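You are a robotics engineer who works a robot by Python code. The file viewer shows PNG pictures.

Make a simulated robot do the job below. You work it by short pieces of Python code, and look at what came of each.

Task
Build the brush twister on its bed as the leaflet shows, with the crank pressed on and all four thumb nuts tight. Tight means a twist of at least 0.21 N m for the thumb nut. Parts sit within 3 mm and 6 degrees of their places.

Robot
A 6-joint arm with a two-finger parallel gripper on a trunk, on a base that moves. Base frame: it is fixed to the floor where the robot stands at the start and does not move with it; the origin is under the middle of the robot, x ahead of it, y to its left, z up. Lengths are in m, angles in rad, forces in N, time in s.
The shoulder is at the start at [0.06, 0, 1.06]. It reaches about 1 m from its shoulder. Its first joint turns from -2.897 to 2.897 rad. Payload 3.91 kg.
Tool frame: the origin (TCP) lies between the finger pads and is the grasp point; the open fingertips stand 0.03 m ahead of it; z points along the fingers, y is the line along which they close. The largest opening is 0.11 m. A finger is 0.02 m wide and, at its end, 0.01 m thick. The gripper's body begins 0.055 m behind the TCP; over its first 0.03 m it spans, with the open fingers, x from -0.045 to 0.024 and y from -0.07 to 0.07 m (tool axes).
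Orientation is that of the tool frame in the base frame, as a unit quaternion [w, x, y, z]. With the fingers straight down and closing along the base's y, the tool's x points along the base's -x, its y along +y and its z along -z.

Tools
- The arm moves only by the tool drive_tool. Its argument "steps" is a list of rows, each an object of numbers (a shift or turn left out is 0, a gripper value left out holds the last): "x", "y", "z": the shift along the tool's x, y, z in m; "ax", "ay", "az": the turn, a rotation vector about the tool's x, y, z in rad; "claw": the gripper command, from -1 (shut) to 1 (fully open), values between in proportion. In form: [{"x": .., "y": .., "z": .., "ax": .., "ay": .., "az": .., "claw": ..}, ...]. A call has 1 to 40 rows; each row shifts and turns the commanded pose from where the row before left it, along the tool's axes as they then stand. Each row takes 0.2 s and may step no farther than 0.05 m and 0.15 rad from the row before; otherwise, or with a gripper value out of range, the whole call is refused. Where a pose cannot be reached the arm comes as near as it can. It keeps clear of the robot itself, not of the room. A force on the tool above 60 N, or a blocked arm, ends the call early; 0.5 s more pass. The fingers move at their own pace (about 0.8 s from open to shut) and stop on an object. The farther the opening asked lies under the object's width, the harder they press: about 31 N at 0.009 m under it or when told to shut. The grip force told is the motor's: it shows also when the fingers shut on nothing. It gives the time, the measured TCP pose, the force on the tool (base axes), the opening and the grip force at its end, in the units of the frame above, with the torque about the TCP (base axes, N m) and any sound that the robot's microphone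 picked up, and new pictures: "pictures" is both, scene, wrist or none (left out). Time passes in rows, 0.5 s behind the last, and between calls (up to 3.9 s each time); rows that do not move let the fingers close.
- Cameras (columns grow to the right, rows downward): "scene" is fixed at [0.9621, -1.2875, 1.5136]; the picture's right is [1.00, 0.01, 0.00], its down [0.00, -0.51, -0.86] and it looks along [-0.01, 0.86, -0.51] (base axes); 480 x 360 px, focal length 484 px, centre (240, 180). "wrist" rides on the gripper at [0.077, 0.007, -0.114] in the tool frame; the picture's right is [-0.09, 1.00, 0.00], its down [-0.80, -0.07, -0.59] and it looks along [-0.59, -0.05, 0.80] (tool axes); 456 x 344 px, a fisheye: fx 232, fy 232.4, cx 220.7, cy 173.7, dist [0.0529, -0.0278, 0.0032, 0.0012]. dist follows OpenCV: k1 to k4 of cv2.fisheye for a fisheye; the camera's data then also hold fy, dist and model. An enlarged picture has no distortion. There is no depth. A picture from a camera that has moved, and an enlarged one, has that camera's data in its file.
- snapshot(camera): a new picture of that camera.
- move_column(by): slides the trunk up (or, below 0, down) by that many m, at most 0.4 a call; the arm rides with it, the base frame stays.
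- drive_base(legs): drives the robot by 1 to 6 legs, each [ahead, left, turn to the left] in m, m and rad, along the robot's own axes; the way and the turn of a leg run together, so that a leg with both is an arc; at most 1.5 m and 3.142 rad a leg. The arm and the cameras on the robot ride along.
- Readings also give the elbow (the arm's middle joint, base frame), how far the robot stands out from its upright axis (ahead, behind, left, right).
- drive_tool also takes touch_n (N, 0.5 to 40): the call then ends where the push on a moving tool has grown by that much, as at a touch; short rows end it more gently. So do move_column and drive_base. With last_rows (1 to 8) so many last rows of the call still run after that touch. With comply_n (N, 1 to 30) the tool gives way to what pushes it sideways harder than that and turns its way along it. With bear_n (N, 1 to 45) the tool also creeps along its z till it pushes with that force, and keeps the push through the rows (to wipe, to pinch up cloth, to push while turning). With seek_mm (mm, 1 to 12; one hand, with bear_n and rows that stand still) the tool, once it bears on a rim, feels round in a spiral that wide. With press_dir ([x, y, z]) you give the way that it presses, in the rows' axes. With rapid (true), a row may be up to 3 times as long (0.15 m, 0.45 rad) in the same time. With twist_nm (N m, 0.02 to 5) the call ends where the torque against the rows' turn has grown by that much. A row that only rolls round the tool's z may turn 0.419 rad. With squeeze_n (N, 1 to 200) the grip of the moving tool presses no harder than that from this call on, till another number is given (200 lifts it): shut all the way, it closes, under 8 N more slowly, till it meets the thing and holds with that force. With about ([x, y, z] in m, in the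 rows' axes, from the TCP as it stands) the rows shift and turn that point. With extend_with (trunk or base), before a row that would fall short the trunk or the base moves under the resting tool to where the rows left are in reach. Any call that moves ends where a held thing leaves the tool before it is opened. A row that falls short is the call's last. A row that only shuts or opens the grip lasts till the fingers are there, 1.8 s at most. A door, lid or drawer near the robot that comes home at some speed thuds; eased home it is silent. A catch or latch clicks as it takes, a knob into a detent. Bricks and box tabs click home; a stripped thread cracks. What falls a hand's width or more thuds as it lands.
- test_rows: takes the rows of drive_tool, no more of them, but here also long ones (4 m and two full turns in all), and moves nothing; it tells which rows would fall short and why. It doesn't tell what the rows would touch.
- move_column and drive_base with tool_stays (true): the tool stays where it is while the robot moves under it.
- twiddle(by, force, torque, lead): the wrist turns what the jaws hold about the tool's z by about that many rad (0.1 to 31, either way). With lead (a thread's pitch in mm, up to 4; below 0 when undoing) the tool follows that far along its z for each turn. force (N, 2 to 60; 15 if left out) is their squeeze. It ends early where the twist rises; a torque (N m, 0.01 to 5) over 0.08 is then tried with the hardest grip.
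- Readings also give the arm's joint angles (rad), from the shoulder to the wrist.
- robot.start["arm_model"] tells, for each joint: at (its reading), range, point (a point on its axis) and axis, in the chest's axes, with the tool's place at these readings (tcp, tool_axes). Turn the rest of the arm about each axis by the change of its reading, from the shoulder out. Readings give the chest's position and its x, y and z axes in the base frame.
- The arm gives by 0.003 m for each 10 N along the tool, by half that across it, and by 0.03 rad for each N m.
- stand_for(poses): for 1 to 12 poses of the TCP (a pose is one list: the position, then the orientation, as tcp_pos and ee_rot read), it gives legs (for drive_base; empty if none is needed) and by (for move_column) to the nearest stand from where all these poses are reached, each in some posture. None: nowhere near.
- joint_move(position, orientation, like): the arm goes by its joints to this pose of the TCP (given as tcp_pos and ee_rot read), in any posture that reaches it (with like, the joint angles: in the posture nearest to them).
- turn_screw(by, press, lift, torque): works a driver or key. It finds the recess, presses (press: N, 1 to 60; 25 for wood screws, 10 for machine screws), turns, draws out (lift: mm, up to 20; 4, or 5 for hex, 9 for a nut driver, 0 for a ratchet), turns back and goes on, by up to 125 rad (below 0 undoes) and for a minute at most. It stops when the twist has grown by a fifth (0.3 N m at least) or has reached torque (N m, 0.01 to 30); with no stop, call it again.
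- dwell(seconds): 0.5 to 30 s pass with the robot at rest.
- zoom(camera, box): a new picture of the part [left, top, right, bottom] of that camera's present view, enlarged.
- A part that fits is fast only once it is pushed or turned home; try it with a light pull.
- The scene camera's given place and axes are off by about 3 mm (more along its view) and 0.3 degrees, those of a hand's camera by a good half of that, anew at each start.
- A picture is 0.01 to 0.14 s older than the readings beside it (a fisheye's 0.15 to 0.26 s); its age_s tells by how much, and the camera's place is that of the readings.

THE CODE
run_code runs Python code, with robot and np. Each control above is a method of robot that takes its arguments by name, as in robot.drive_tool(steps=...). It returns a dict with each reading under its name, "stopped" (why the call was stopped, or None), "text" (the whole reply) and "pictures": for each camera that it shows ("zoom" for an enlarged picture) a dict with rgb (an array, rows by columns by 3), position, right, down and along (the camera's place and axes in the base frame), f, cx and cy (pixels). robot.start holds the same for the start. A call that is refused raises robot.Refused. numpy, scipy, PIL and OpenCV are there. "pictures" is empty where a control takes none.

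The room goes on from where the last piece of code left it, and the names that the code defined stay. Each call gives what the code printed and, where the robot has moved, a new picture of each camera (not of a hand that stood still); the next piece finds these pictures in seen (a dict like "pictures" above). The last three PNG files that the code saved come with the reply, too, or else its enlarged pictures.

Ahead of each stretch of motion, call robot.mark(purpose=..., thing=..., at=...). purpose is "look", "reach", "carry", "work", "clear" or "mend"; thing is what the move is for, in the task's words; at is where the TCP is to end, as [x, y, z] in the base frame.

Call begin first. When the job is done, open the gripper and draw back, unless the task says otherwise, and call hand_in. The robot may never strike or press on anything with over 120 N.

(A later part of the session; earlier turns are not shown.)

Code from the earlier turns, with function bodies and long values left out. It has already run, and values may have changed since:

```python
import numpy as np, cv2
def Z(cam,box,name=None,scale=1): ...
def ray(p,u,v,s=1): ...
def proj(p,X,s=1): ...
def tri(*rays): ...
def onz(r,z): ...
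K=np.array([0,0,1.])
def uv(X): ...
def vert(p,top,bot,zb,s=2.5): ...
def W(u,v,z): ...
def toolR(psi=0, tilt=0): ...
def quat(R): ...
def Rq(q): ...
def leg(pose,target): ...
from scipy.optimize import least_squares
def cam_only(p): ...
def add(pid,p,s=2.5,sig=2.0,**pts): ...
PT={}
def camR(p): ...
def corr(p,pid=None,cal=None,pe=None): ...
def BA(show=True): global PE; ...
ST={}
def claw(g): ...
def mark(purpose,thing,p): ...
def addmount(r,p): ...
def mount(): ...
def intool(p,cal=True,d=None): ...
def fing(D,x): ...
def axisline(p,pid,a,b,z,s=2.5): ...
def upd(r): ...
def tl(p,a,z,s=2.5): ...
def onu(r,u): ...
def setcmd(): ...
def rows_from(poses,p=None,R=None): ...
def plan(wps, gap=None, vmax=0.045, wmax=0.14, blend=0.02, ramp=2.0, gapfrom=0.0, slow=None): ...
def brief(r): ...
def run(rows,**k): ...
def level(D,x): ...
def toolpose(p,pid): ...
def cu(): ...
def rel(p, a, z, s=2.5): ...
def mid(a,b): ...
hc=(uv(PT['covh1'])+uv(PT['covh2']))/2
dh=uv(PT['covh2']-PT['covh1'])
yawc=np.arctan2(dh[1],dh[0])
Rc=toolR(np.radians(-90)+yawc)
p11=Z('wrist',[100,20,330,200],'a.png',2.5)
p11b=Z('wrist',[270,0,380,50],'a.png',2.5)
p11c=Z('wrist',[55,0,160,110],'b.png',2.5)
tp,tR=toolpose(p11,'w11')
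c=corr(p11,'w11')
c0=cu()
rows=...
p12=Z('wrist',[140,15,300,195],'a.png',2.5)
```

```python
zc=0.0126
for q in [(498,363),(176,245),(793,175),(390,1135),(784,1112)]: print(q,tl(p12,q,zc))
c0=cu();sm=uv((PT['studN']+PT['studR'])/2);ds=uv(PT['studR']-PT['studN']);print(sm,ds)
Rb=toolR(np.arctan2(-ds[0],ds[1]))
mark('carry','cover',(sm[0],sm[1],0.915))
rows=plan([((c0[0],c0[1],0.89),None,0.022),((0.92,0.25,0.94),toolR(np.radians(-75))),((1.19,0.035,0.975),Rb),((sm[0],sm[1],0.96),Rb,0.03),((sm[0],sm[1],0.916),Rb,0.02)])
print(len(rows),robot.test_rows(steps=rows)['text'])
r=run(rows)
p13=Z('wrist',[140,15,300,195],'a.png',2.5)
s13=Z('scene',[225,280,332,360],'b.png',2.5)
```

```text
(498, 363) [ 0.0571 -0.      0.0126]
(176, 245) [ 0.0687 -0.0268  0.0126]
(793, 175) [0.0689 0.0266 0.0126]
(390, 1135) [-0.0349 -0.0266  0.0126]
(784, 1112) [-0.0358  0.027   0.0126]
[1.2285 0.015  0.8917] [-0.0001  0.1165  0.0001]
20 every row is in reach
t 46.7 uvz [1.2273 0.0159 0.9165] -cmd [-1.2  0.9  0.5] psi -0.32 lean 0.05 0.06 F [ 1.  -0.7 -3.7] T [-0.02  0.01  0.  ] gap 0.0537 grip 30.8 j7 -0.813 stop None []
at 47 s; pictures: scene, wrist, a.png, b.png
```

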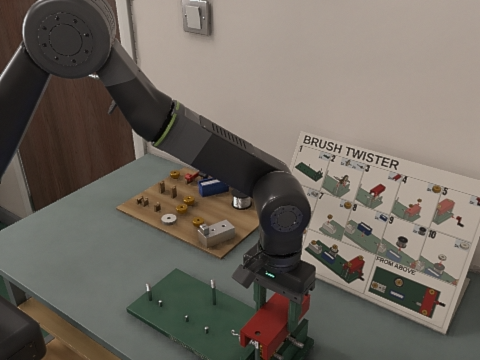

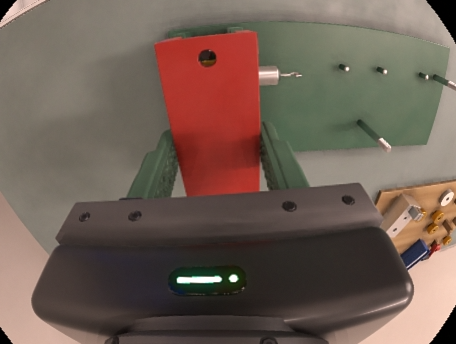

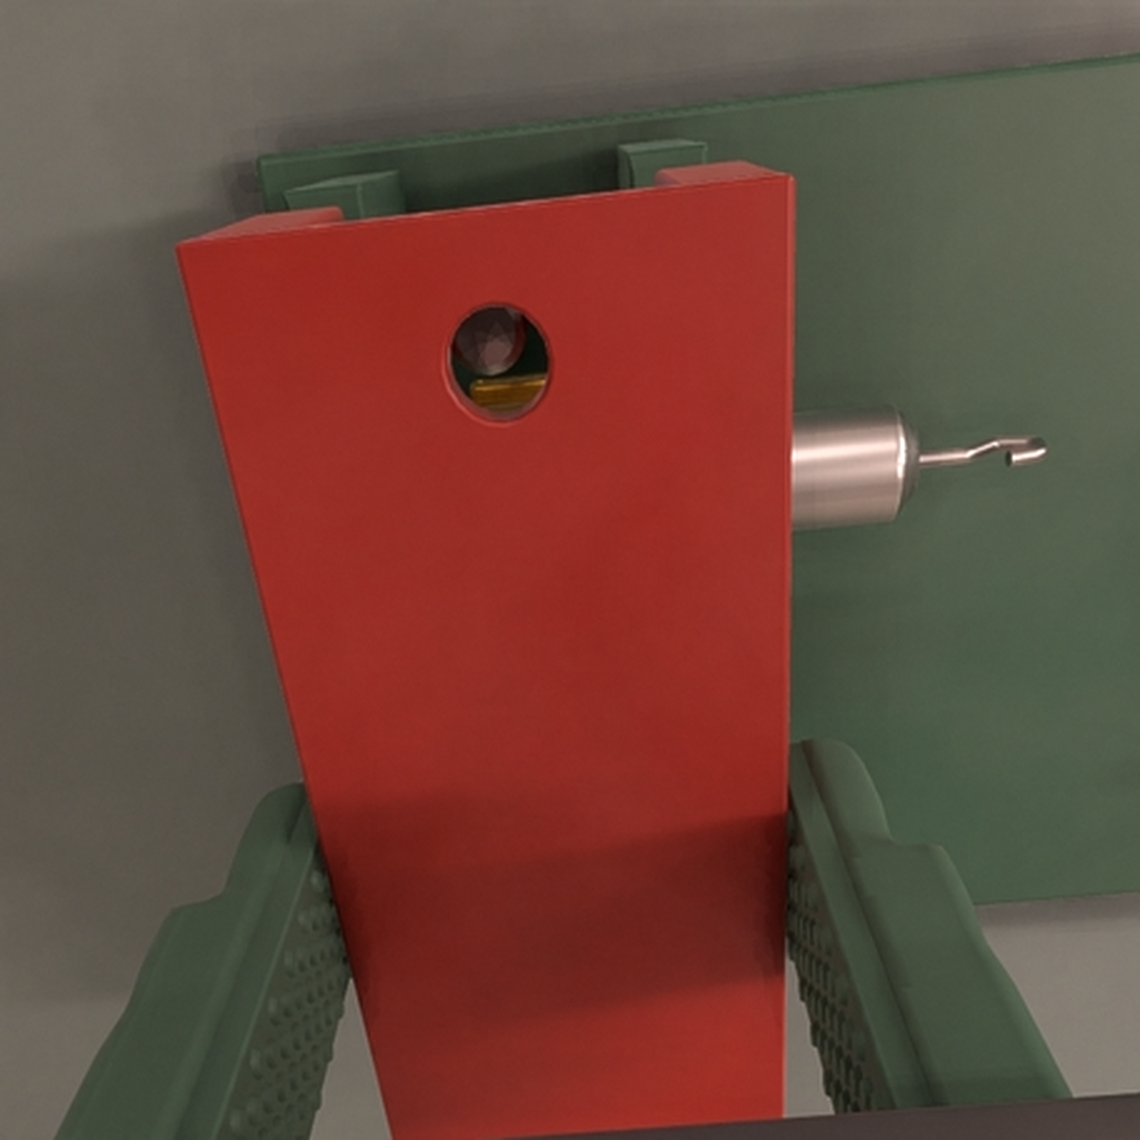

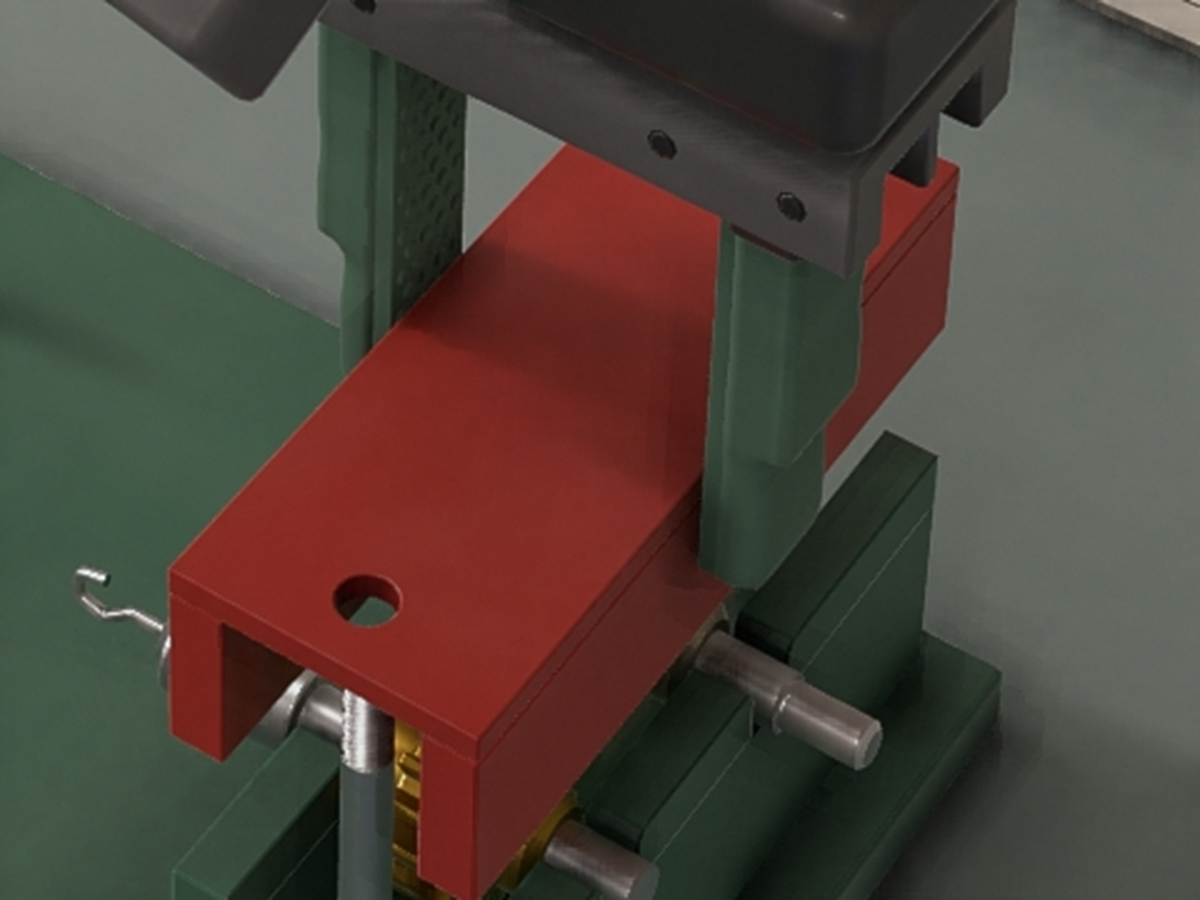

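```python
p13b=Z('wrist',[190,42,226,76],'a.png',2)
p13c=Z('wrist',[330,45,456,165],'b.png',2.5)
print('stud',rel(p13,(488,340),0.8917)*1e3,'hole',rel(p13,(498,363),ST['p'][2]-zc)*1e3)
for n in ['studA','pin1','pin2','pin3','studS','bedFL','bedBL']: print(n,proj(corr(p13c),PT[n],2.5))
```

```text
stud [  1.2562 -57.5019 -24.7813] hole [ -0.2613 -57.1006 -12.6   ]
studA [1022.7161  498.7554]
pin1 [684.1691 497.3621]
pin2 [352.2584 531.5315]
pin3 [122.9848 554.8935]
studS [317.6596 910.7913]
bedFL [1042.7244  205.8472]
bedBL [594.4664 872.4236]
at 47 s; pictures: a.png, b.png
```

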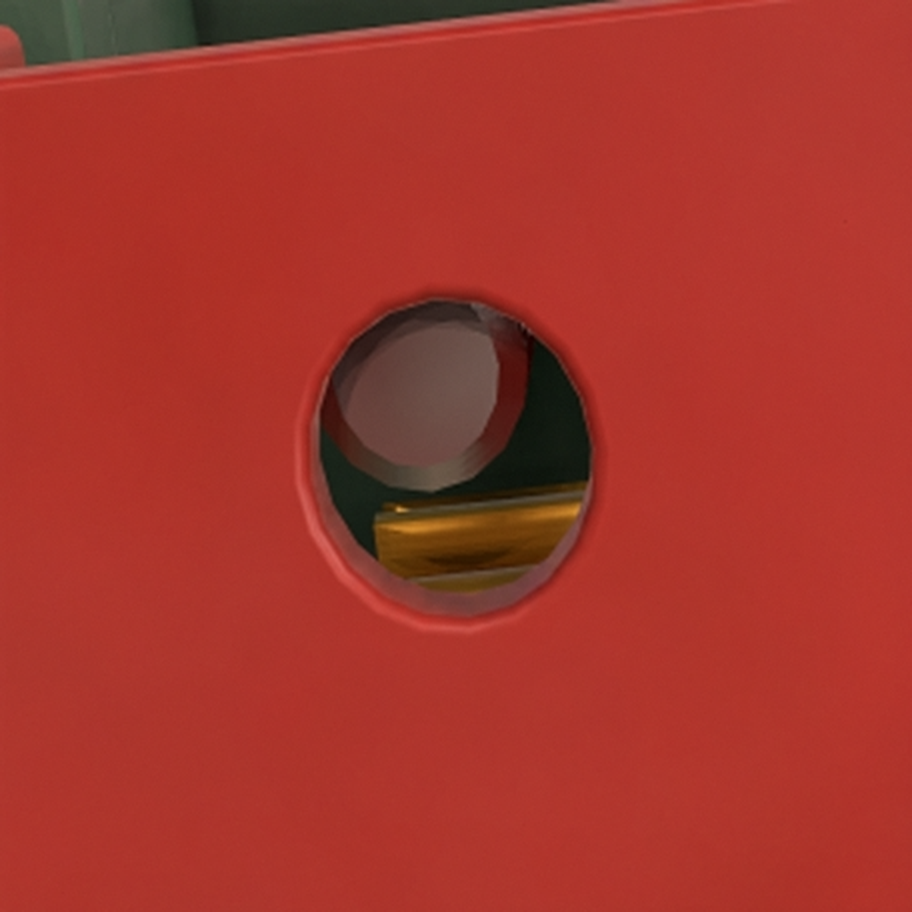

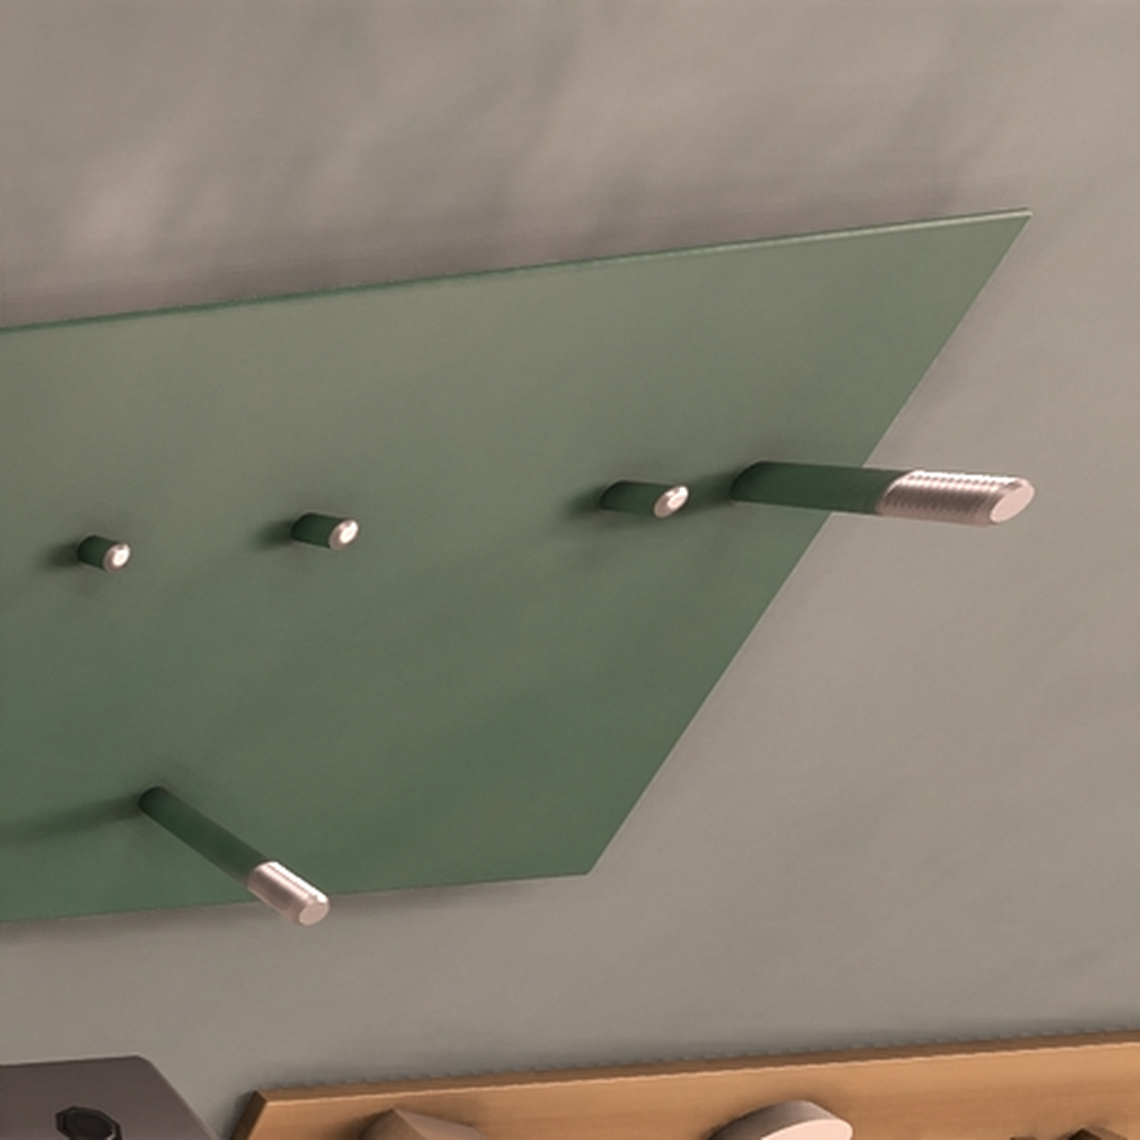

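```python
add('w13',p13c,studA=(1013,503),pin1=(675,500),pin2=(347,534),pin3=(119,557),studS=(314,911),bedFL=(1032,212),bedBL=(589,874))
add('w13',p13b,s=2,sig=4,studN=(419,380))
BA(show=['studN','studR'])
tp,tR=toolpose(p13b,'w13');print('tool',uv(tp))
h=tl(p13b,(451,459),zc,2);print(h);h2=h+np.array([-0.1158,0.00033,0])
print('near',(uv(PT['studN'])-uv(tp+tR@h))*1e3,'far',(uv(PT['studR'])-uv(tp+tR@h2))*1e3)
```

```text
rms 0.44 S [-0.7843 -0.3238  0.2454  1.243  -4.7477  0.4324] 
W [0.9908 1.4555 0.8096 2.2081 3.1763 3.6146] +- [0.1571 0.2537 0.7068 0.8917 0.6308 0.7502]
outl []
studR [1.2286 0.0735 0.8916] [0.5 0.5 0.8]
studN [ 1.2287 -0.043   0.8916] [0.4 0.4 0.8]
{'w3': [0.5, 1.4, -0.3, 0.5, -0.1, 0.8], 'w5': [-0.7, -0.1, -0.5, -0.0, 0.3, -0.4], 'w7': [-1.0, 0.8, -0.1, 0.2, 0.2, 0.1], 'w9': [0.5, 0.2, 0.3, -0.4, -0.5, 1.2]}
tool [1.2272 0.015  0.9167]
[ 0.0571 -0.0002  0.0126]
near [  1.6449  -0.939  -12.5434] far [  1.2297  -0.2187 -12.4996]
at 47 s; pictures: none, as the robot has not moved
```

```python
c0=cu();d=np.array([0.0012,-0.0006,0])
mark('carry','cover',(1.2286,0.0144,0.8886))
rows=plan([(c0+d+[0,0,-0.004],None),(c0+d+[0,0,-0.032],None)],vmax=0.0045,blend=0.002,ramp=1)
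r=run(rows,touch_n=9)
p14=Z('wrist',[140,15,300,195],'a.png',2)
s14=Z('scene',[225,280,332,360],'b.png',2)
```

```text
t 49.0 uvz [1.2285 0.0139 0.888 ] -cmd [-1.2 -0.5  4. ] psi -0.30 lean -0.04 0.03 F [-0.2  0.8 -2.8] T [-0.07 -0.02  0.02] gap 0.0537 grip 31.0 j7 -0.817 stop stopped in row 8: the force on the tool changed by as much as was asked; the commanded pose now lies on the row's line, as far along as the tool got ["stopped in row 8: the force on the tool changed by as much as was asked; the commanded pose now lies on the row's line, as far along as the tool got"]
  (cmd reset to measured)
at 49 s; pictures: scene, wrist, a.png, b.png
```

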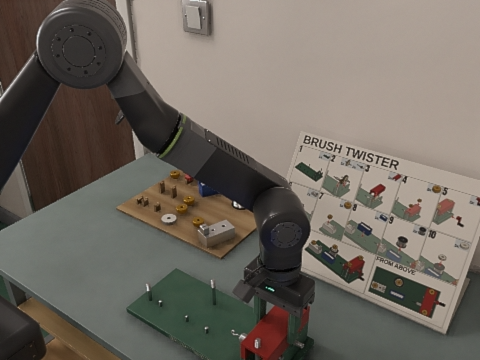

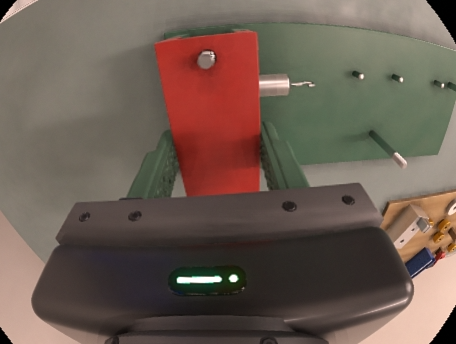

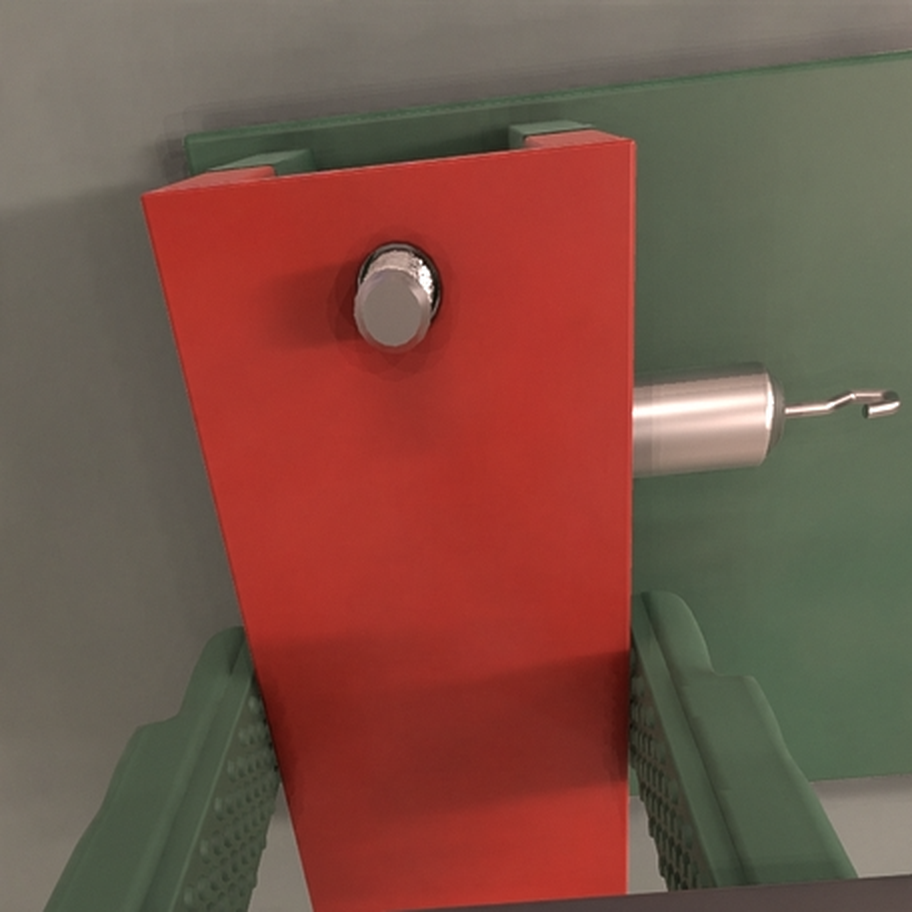

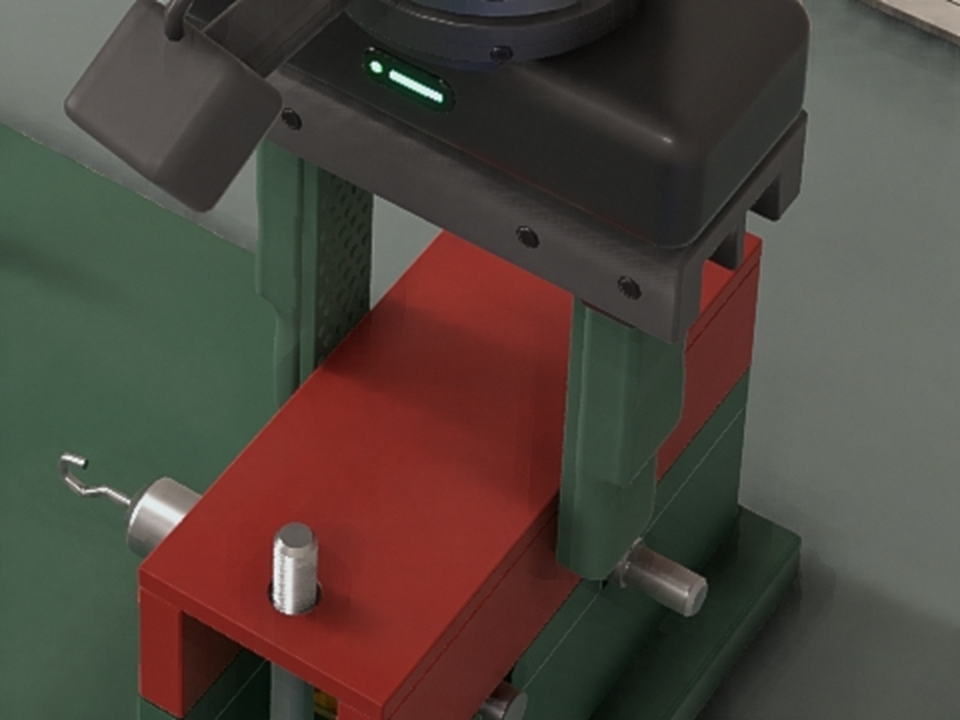

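```python
def nutfit(p,pid,pts,z,s=2.5):
    c=corr(p,pid);P=np.array([uv(onz(ray(c,*q,s),z))[:2] for q in pts])
    f=least_squares(lambda x:np.linalg.norm(P-x[:2],axis=1)-x[2],np.r_[P.mean(0),0.015]).x
    a=np.arctan2(*(P-f[:2]).T[::-1]);ang=np.angle(np.exp(12j*a).mean())/12
    flat=(np.degrees(ang)+15+15)%30-15
    return f,flat
print('nut3',nutfit(p11c,'w11',[(646,72),(659,184),(708,286),(781,353),(860,374),(925,346),(962,270),(962,163),(918,54)],0.805))
print('nut4',nutfit(p11c,'w11',[(771,927),(805,881),(864,866),(927,886),(978,937),(1004,994),(1004,1050),(973,1093),(913,1105),(853,1088),(803,1046),(772,988)],0.805))
print({n:uv(PT[n]) for n in ['nut2','nut3','nut4','washer','cov1b','blk3b']})
pth=Z('wrist',[385,143,413,171],'a.png',2.5)
c=corr(pth);print(proj(c,PT['studS'],2.5),proj(c,PT['studS']-0.01*K,2.5))
sn=Z('scene',[160,168,220,213],'b.png',2.5)
```

```text
nut3 (array([0.7776, 0.2711, 0.0146]), np.float64(11.792034361524465))
nut4 (array([0.8511, 0.2513, 0.0149]), np.float64(7.1460240362623))
{'nut2': array([0.7651, 0.3142, 0.805 ]), 'nut3': array([0.7774, 0.271 , 0.805 ]), 'nut4': array([0.8511, 0.2511, 0.805 ]), 'washer': array([0.7758, 0.2219, 0.7968]), 'cov1b': array([0.8177, 0.2945, 0.7874]), 'blk3b': array([0.9261, 0.1921, 0.7874])}
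[701.9243 790.6333] [516.6218 659.5767]
at 49 s; pictures: a.png, b.png
```

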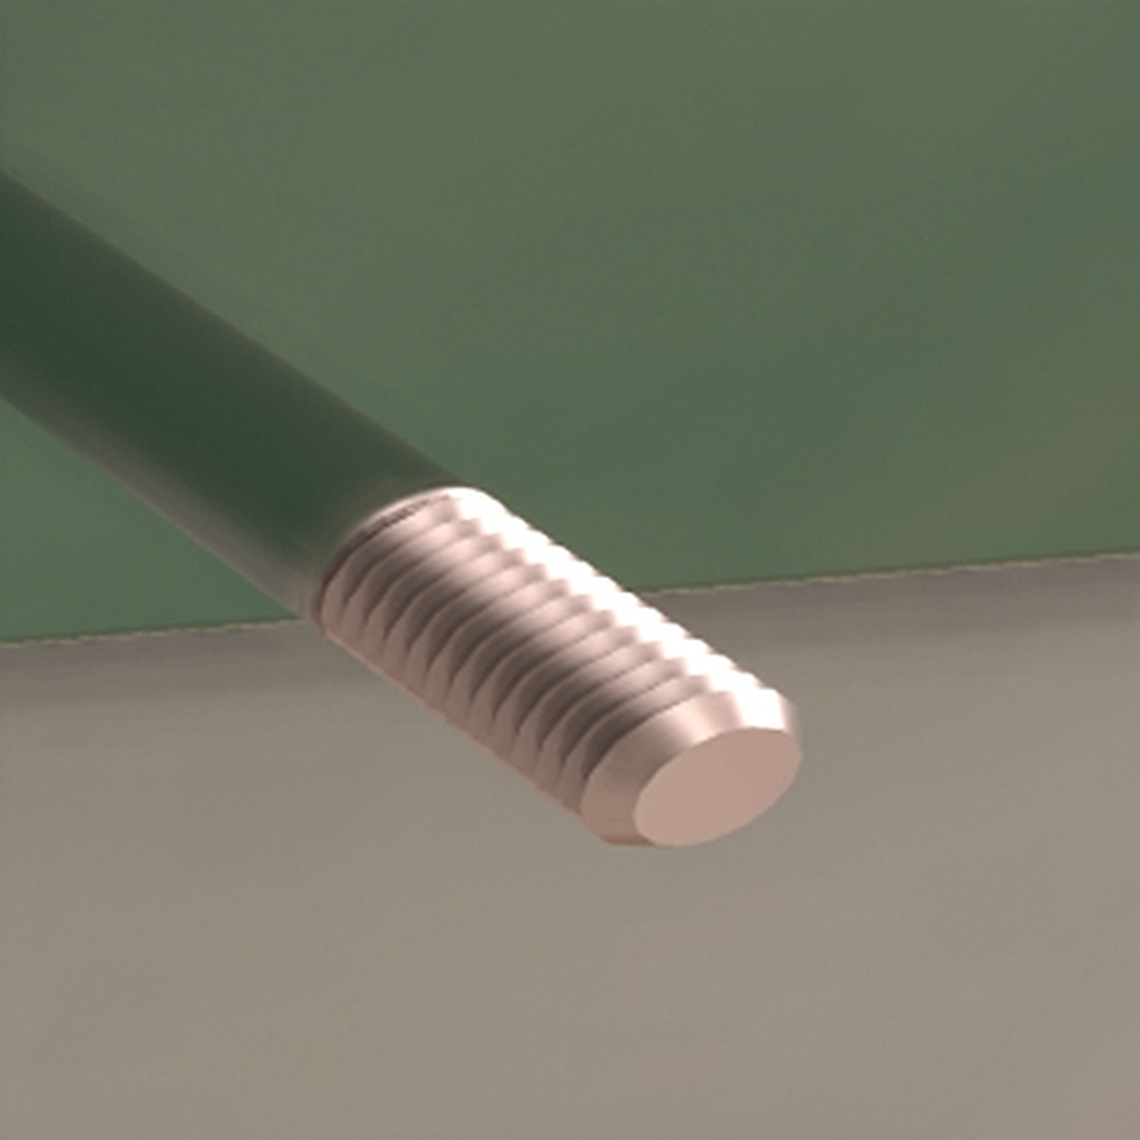

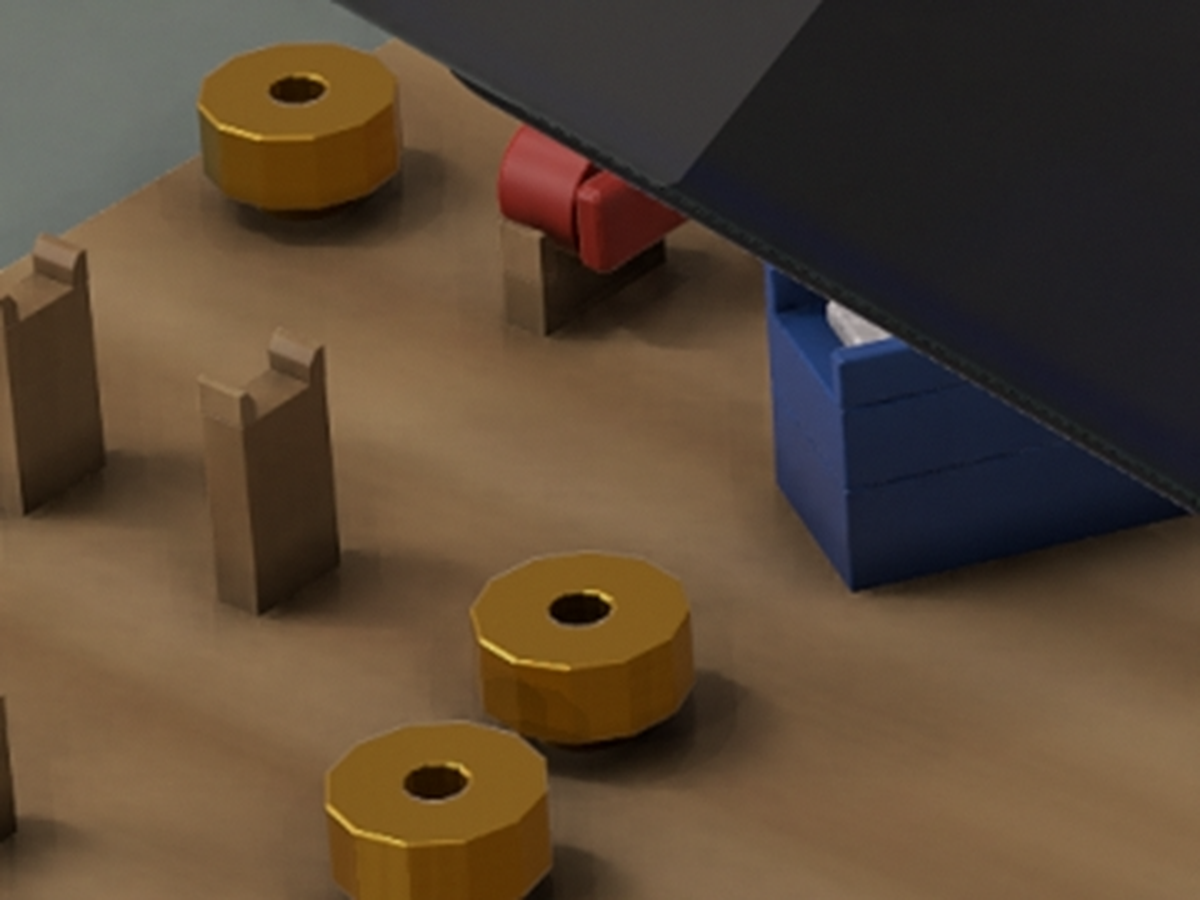

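```python
c0=cu()
mark('clear','cover',(c0[0],c0[1],0.94))
r=run([{'claw':claw(0.068)}])
n=uv(PT['nut4']);Rn=toolR(np.radians(7.1))
mark('reach','thumb nut',(n[0],n[1],0.845))
rows=plan([((c0[0],c0[1],0.935),None,0.03),((1.17,0.05,0.95),None),((0.89,0.225,0.905),Rn),((n[0],n[1],0.88),Rn,0.035),((n[0],n[1],0.845),Rn,0.02)],gap=0.043,gapfrom=0.3)
r=run(rows)
p15=Z('wrist',[170,80,270,170],'a.png',2)
s15=Z('scene',[225,280,332,360],'b.png',2)
```

```text
t 49.5 uvz [1.2285 0.0143 0.889 ] -cmd [-0.   0.4  0.9] psi -0.33 lean -0.04 -0.02 F [ 0.3 -0.1 -0.2] T [ 0.05 -0.    0.  ] gap 0.0678 grip 0.1 j7 -0.817 stop None ['mean force: [-0.2, -0.08, -1.12]']
t 53.8 uvz [0.8512 0.2504 0.8432] -cmd [ 0.1 -0.7 -1.8] psi 7.16 lean 0.53 0.19 F [0.2 0.1 0.6] T [ 0.01 -0.   -0.04] gap 0.0428 grip 0.1 j7 -0.154 stop None []
at 54 s; pictures: scene, wrist, a.png, b.png
```

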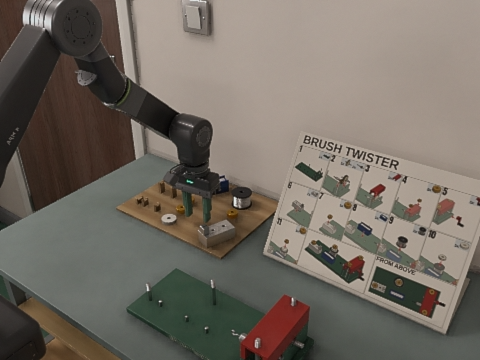

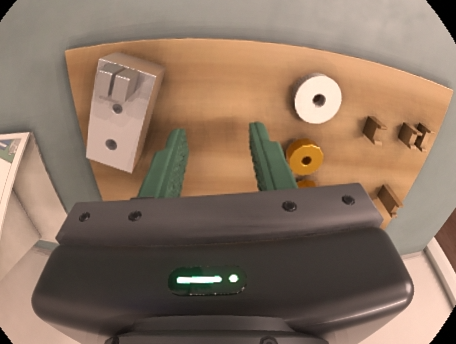

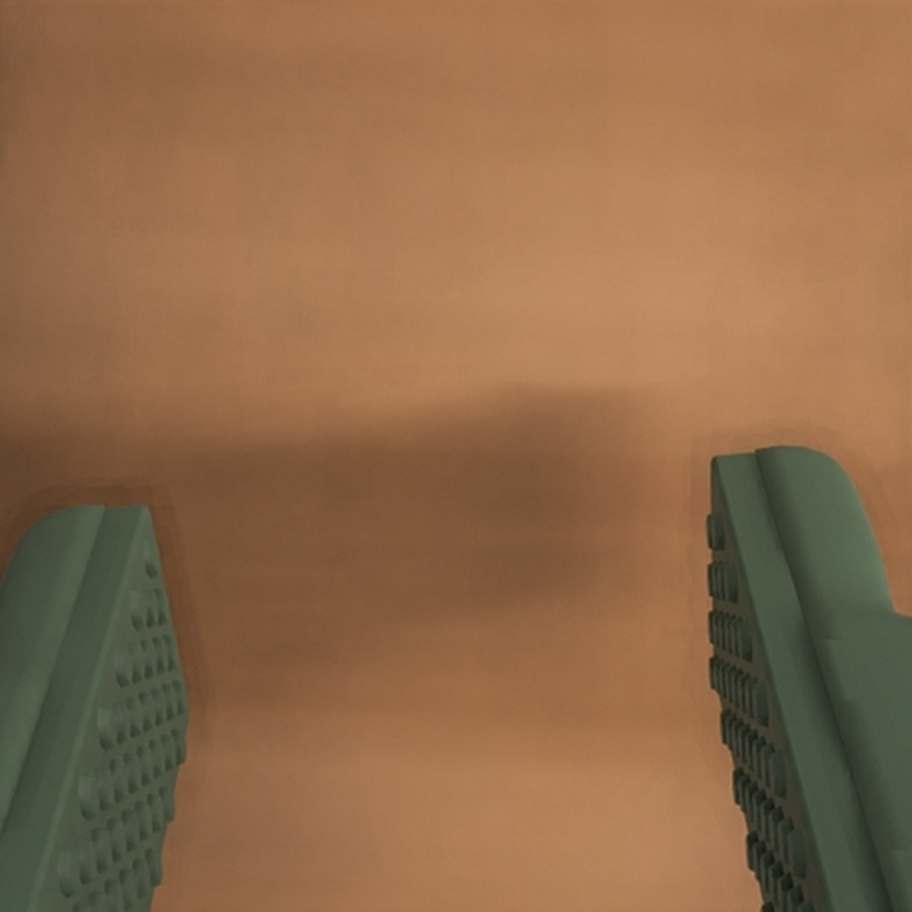

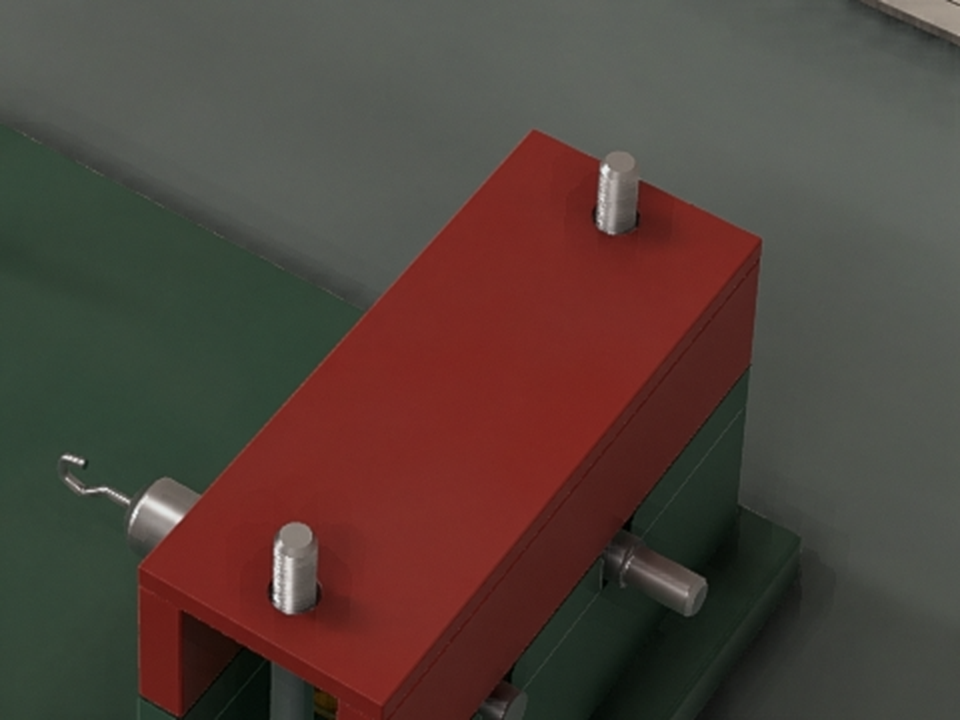

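```python
print(r['text'])
s15a=Z('scene',[190,185,270,245],'a.png',2.5)
s15b=Z('scene',[110,150,280,270],'b.png',2.5)
p15b=Z('wrist',[70,45,175,180],'c.png',2.5)
```

```text
t: 53.8
tcp_pos: [0.8408, -0.2828, 0.8435]
ee_rot: [0.004, -0.516, 0.856, -0.004]
force: [0.2, 0.0, 0.6]
wrist_torque: [0.01, -0.01, -0.04]
finger_gap: 0.0428
gripper_force: 0.1
joint angles: [0.04, 1.026, 0.0, 1.271, -0.01, 0.838, -0.154]
elbow: [0.6437, -0.4327, 1.3234]
joints allow a turn about the tool's z of: [3.142, -2.793]
trunk travel left (down, up): [-0.475, 0.065]
robot x, y, heading: [0.4026, -0.7543, 0.969]
stands out: [0.686, 0.28, 0.28, 0.28]
chest position: [0.4047, -0.7556, 1.06]
chest axes: [[0.569, 0.8223, -0.0018], [-0.8224, 0.569, 0.0002], [0.0012, 0.0014, 1.0]]
at 54 s; pictures: a.png, b.png, c.png
```

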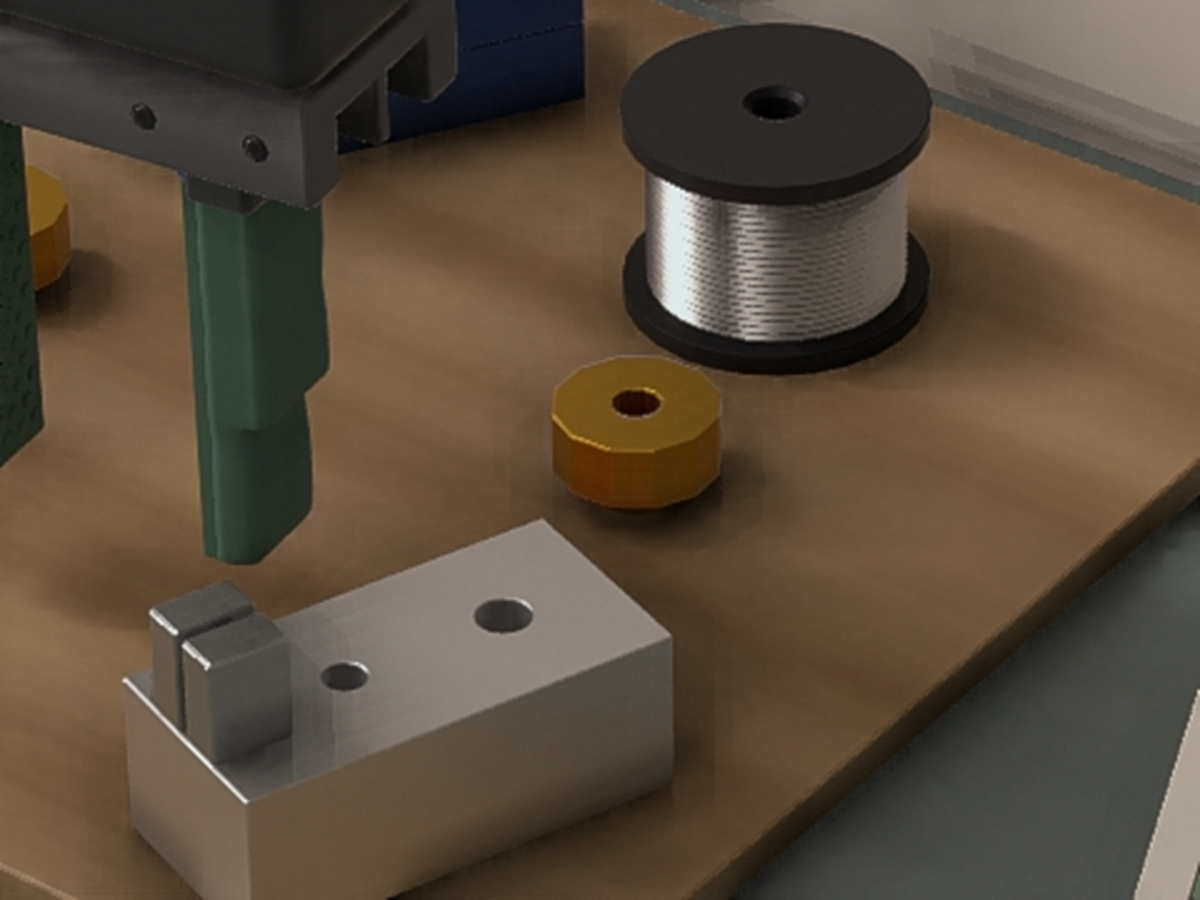

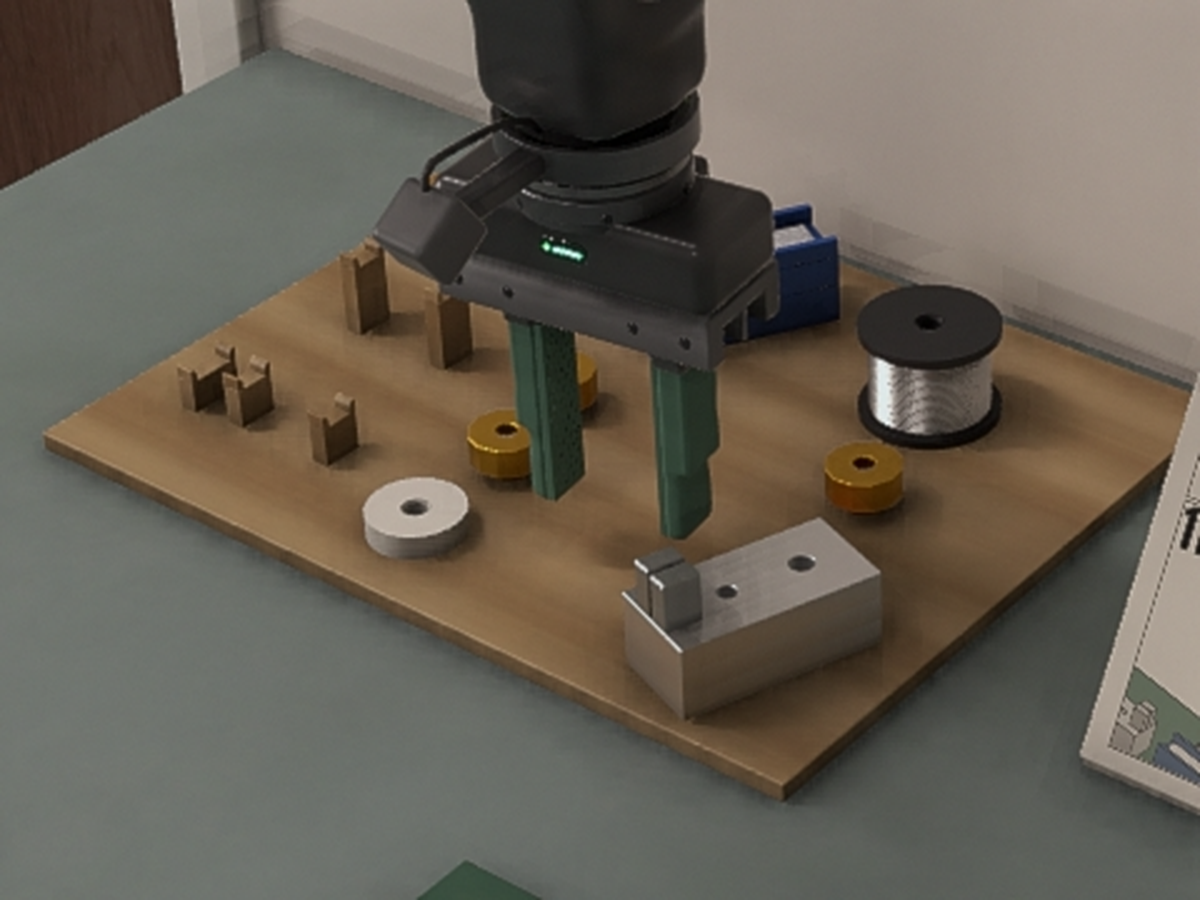

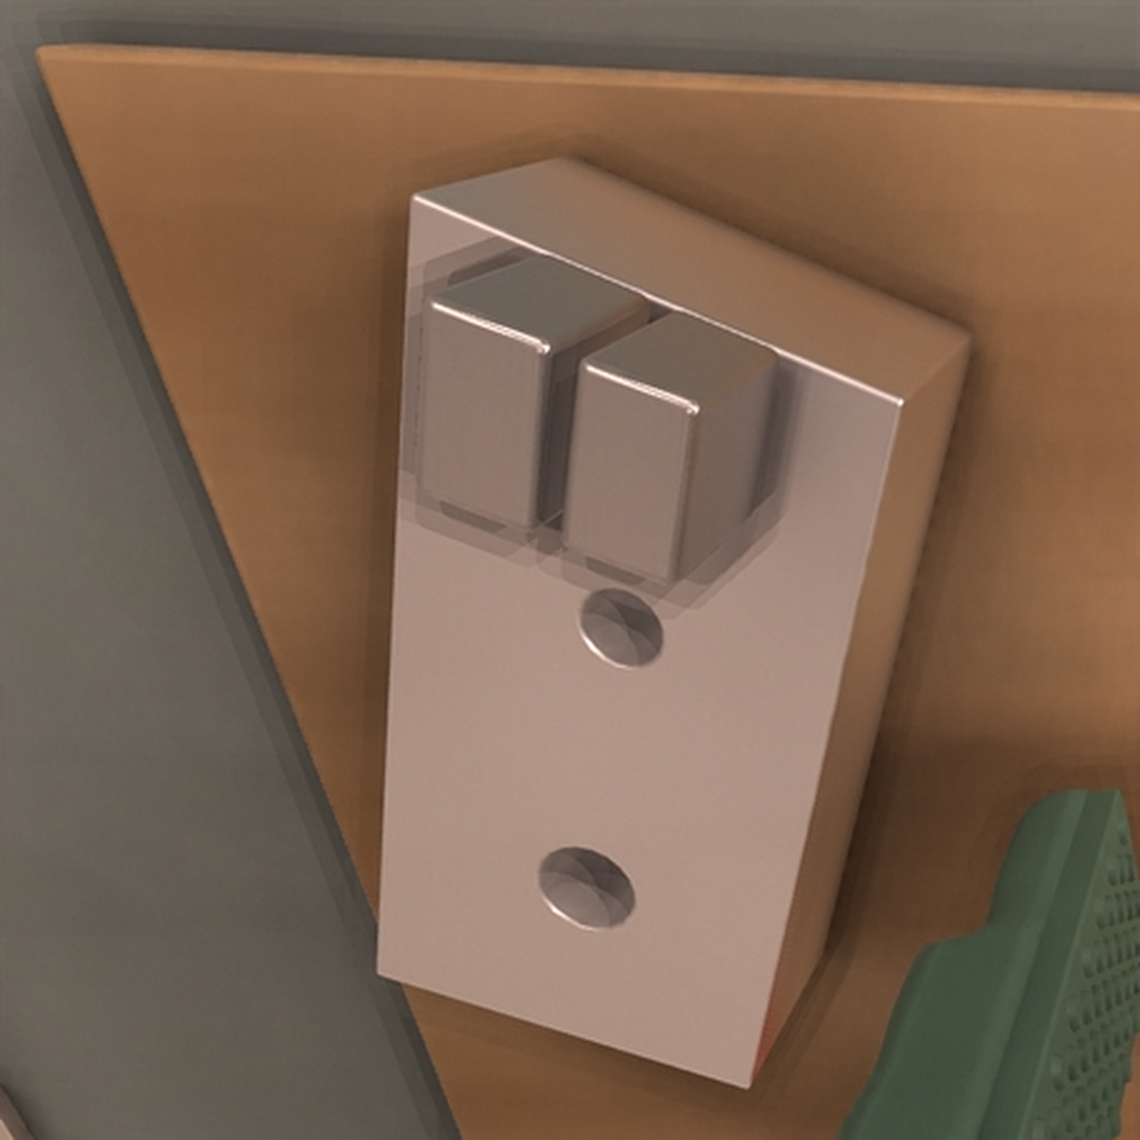

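```python
add('w15',p15b,blkH=(587,888),blkh=(622,628),blk3=(415,196),blk4=(901,402),blk1=(750,1088),blk2=(378,973))
n=uv(onz(ray(corr(s15a),637,402,2.5),0.805));print(n,uv(onz(ray(corr(s15a),775,102,2.5),PT['spool'][2])),uv(PT['spool']))
f,fl=nutfit(s15a,'S',[(574,439),(611,451),(654,452),(692,442),(553,421),(716,425)],0.805);print(f,fl)
c0=cu();Rn=toolR(np.radians(fl))
mark('reach','thumb nut',(n[0],n[1],0.846))
r=run(plan([((c0[0]+0.005,c0[1]+0.008,0.866),None),((n[0]-0.003,n[1]-0.004,0.866),Rn),((n[0],n[1],0.846),Rn,0.018)],vmax=0.03,blend=0.012))
p16=Z('wrist',[170,80,270,170],'a.png',2.5)
```

```text
[0.8996 0.3306 0.805 ] [0.8827 0.3955 0.8272] [0.8826 0.3951 0.8272]
[0.8996 0.3306 0.0155] 3.501613526623558
t 55.7 uvz [0.9006 0.3312 0.8466] -cmd [1.  0.5 0.6] psi 3.91 lean -0.04 0.18 F [-0.  -0.3  0. ] T [-0.01  0.04 -0.01] gap 0.0428 grip 0.0 j7 -0.175 stop None []
at 56 s; pictures: scene, wrist, a.png
```

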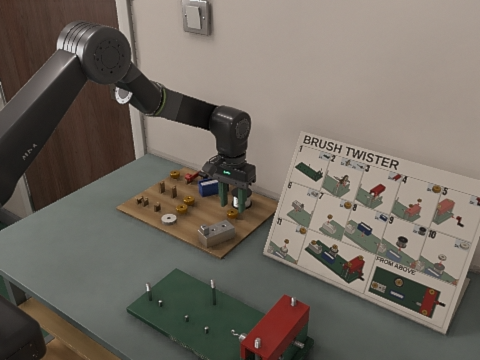

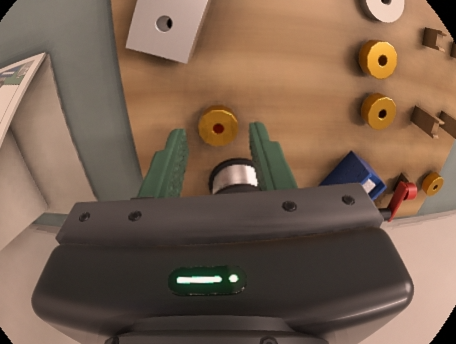

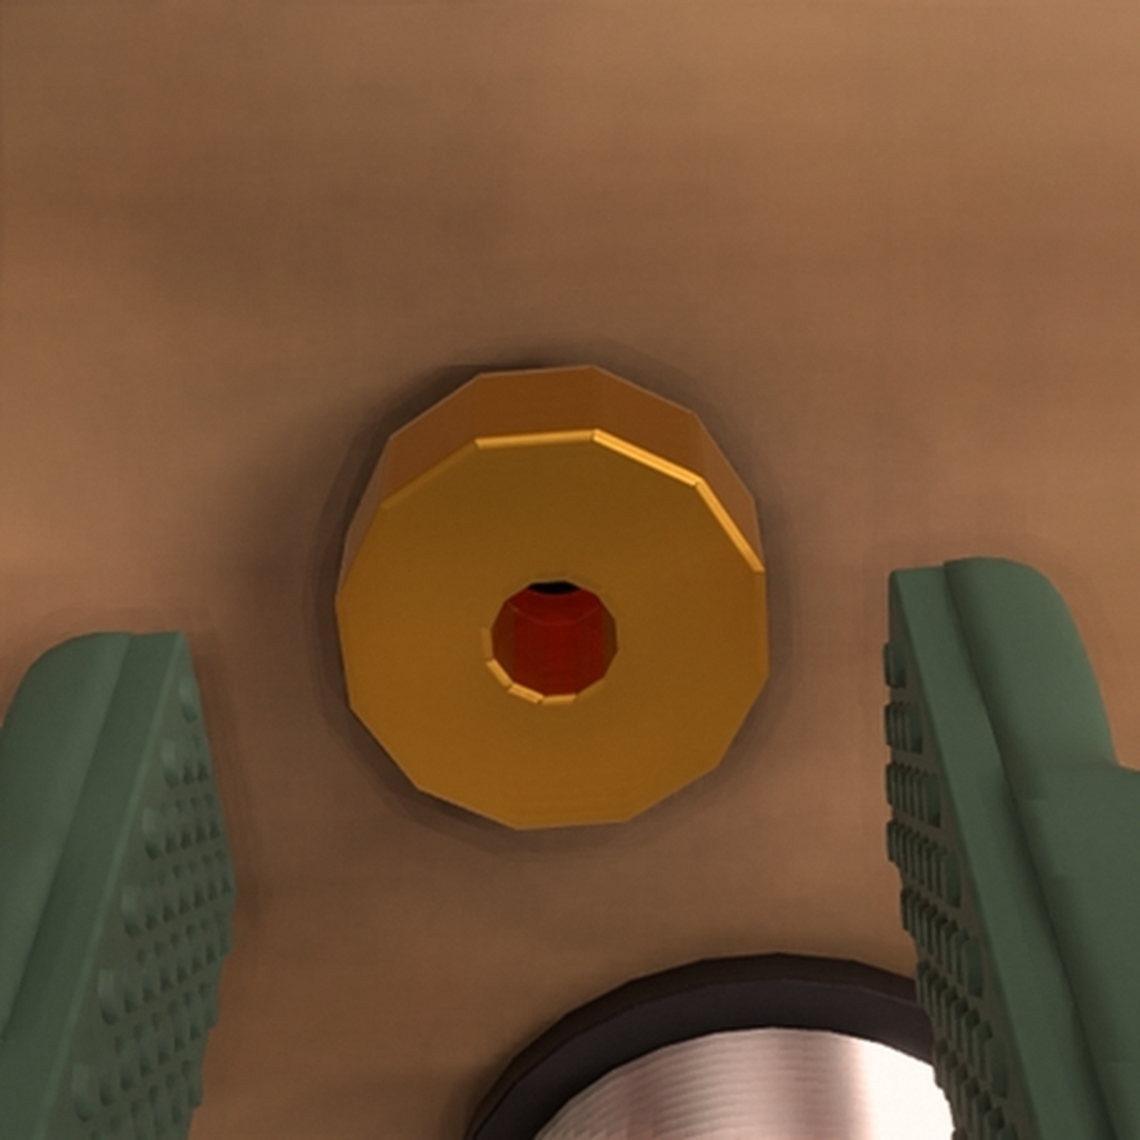

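```python
def nutrel(p,pts,z,s=2.5):
    P=np.array([rel(p,q,z,s)[:2] for q in pts])
    f=least_squares(lambda x:np.linalg.norm(P-x[:2],axis=1)-x[2],np.r_[P.mean(0),0.015]).x
    a=np.arctan2(*(P-f[:2]).T[::-1]);ang=np.angle(np.exp(12j*a).mean())/12
    return f,(np.degrees(ang)+30)%30-15
f,fl=nutrel(p16,[(474,440),(594,431),(698,480),(765,571),(769,678),(717,769),(626,822),(518,829),(419,788),(351,706),(336,598),(381,503)],0.805)
print(f,fl,rel(p16,(552,641),0.805))
p16b=Z('wrist',[345,35,415,135],'a.png',2.5)
p16c=Z('wrist',[345,150,450,225],'b.png',2.5)
```

```text
[-0.0005 -0.0011  0.015 ] 3.199121989891534 [-0.0003 -0.0011 -0.0416]
at 56 s; pictures: a.png, b.png
```

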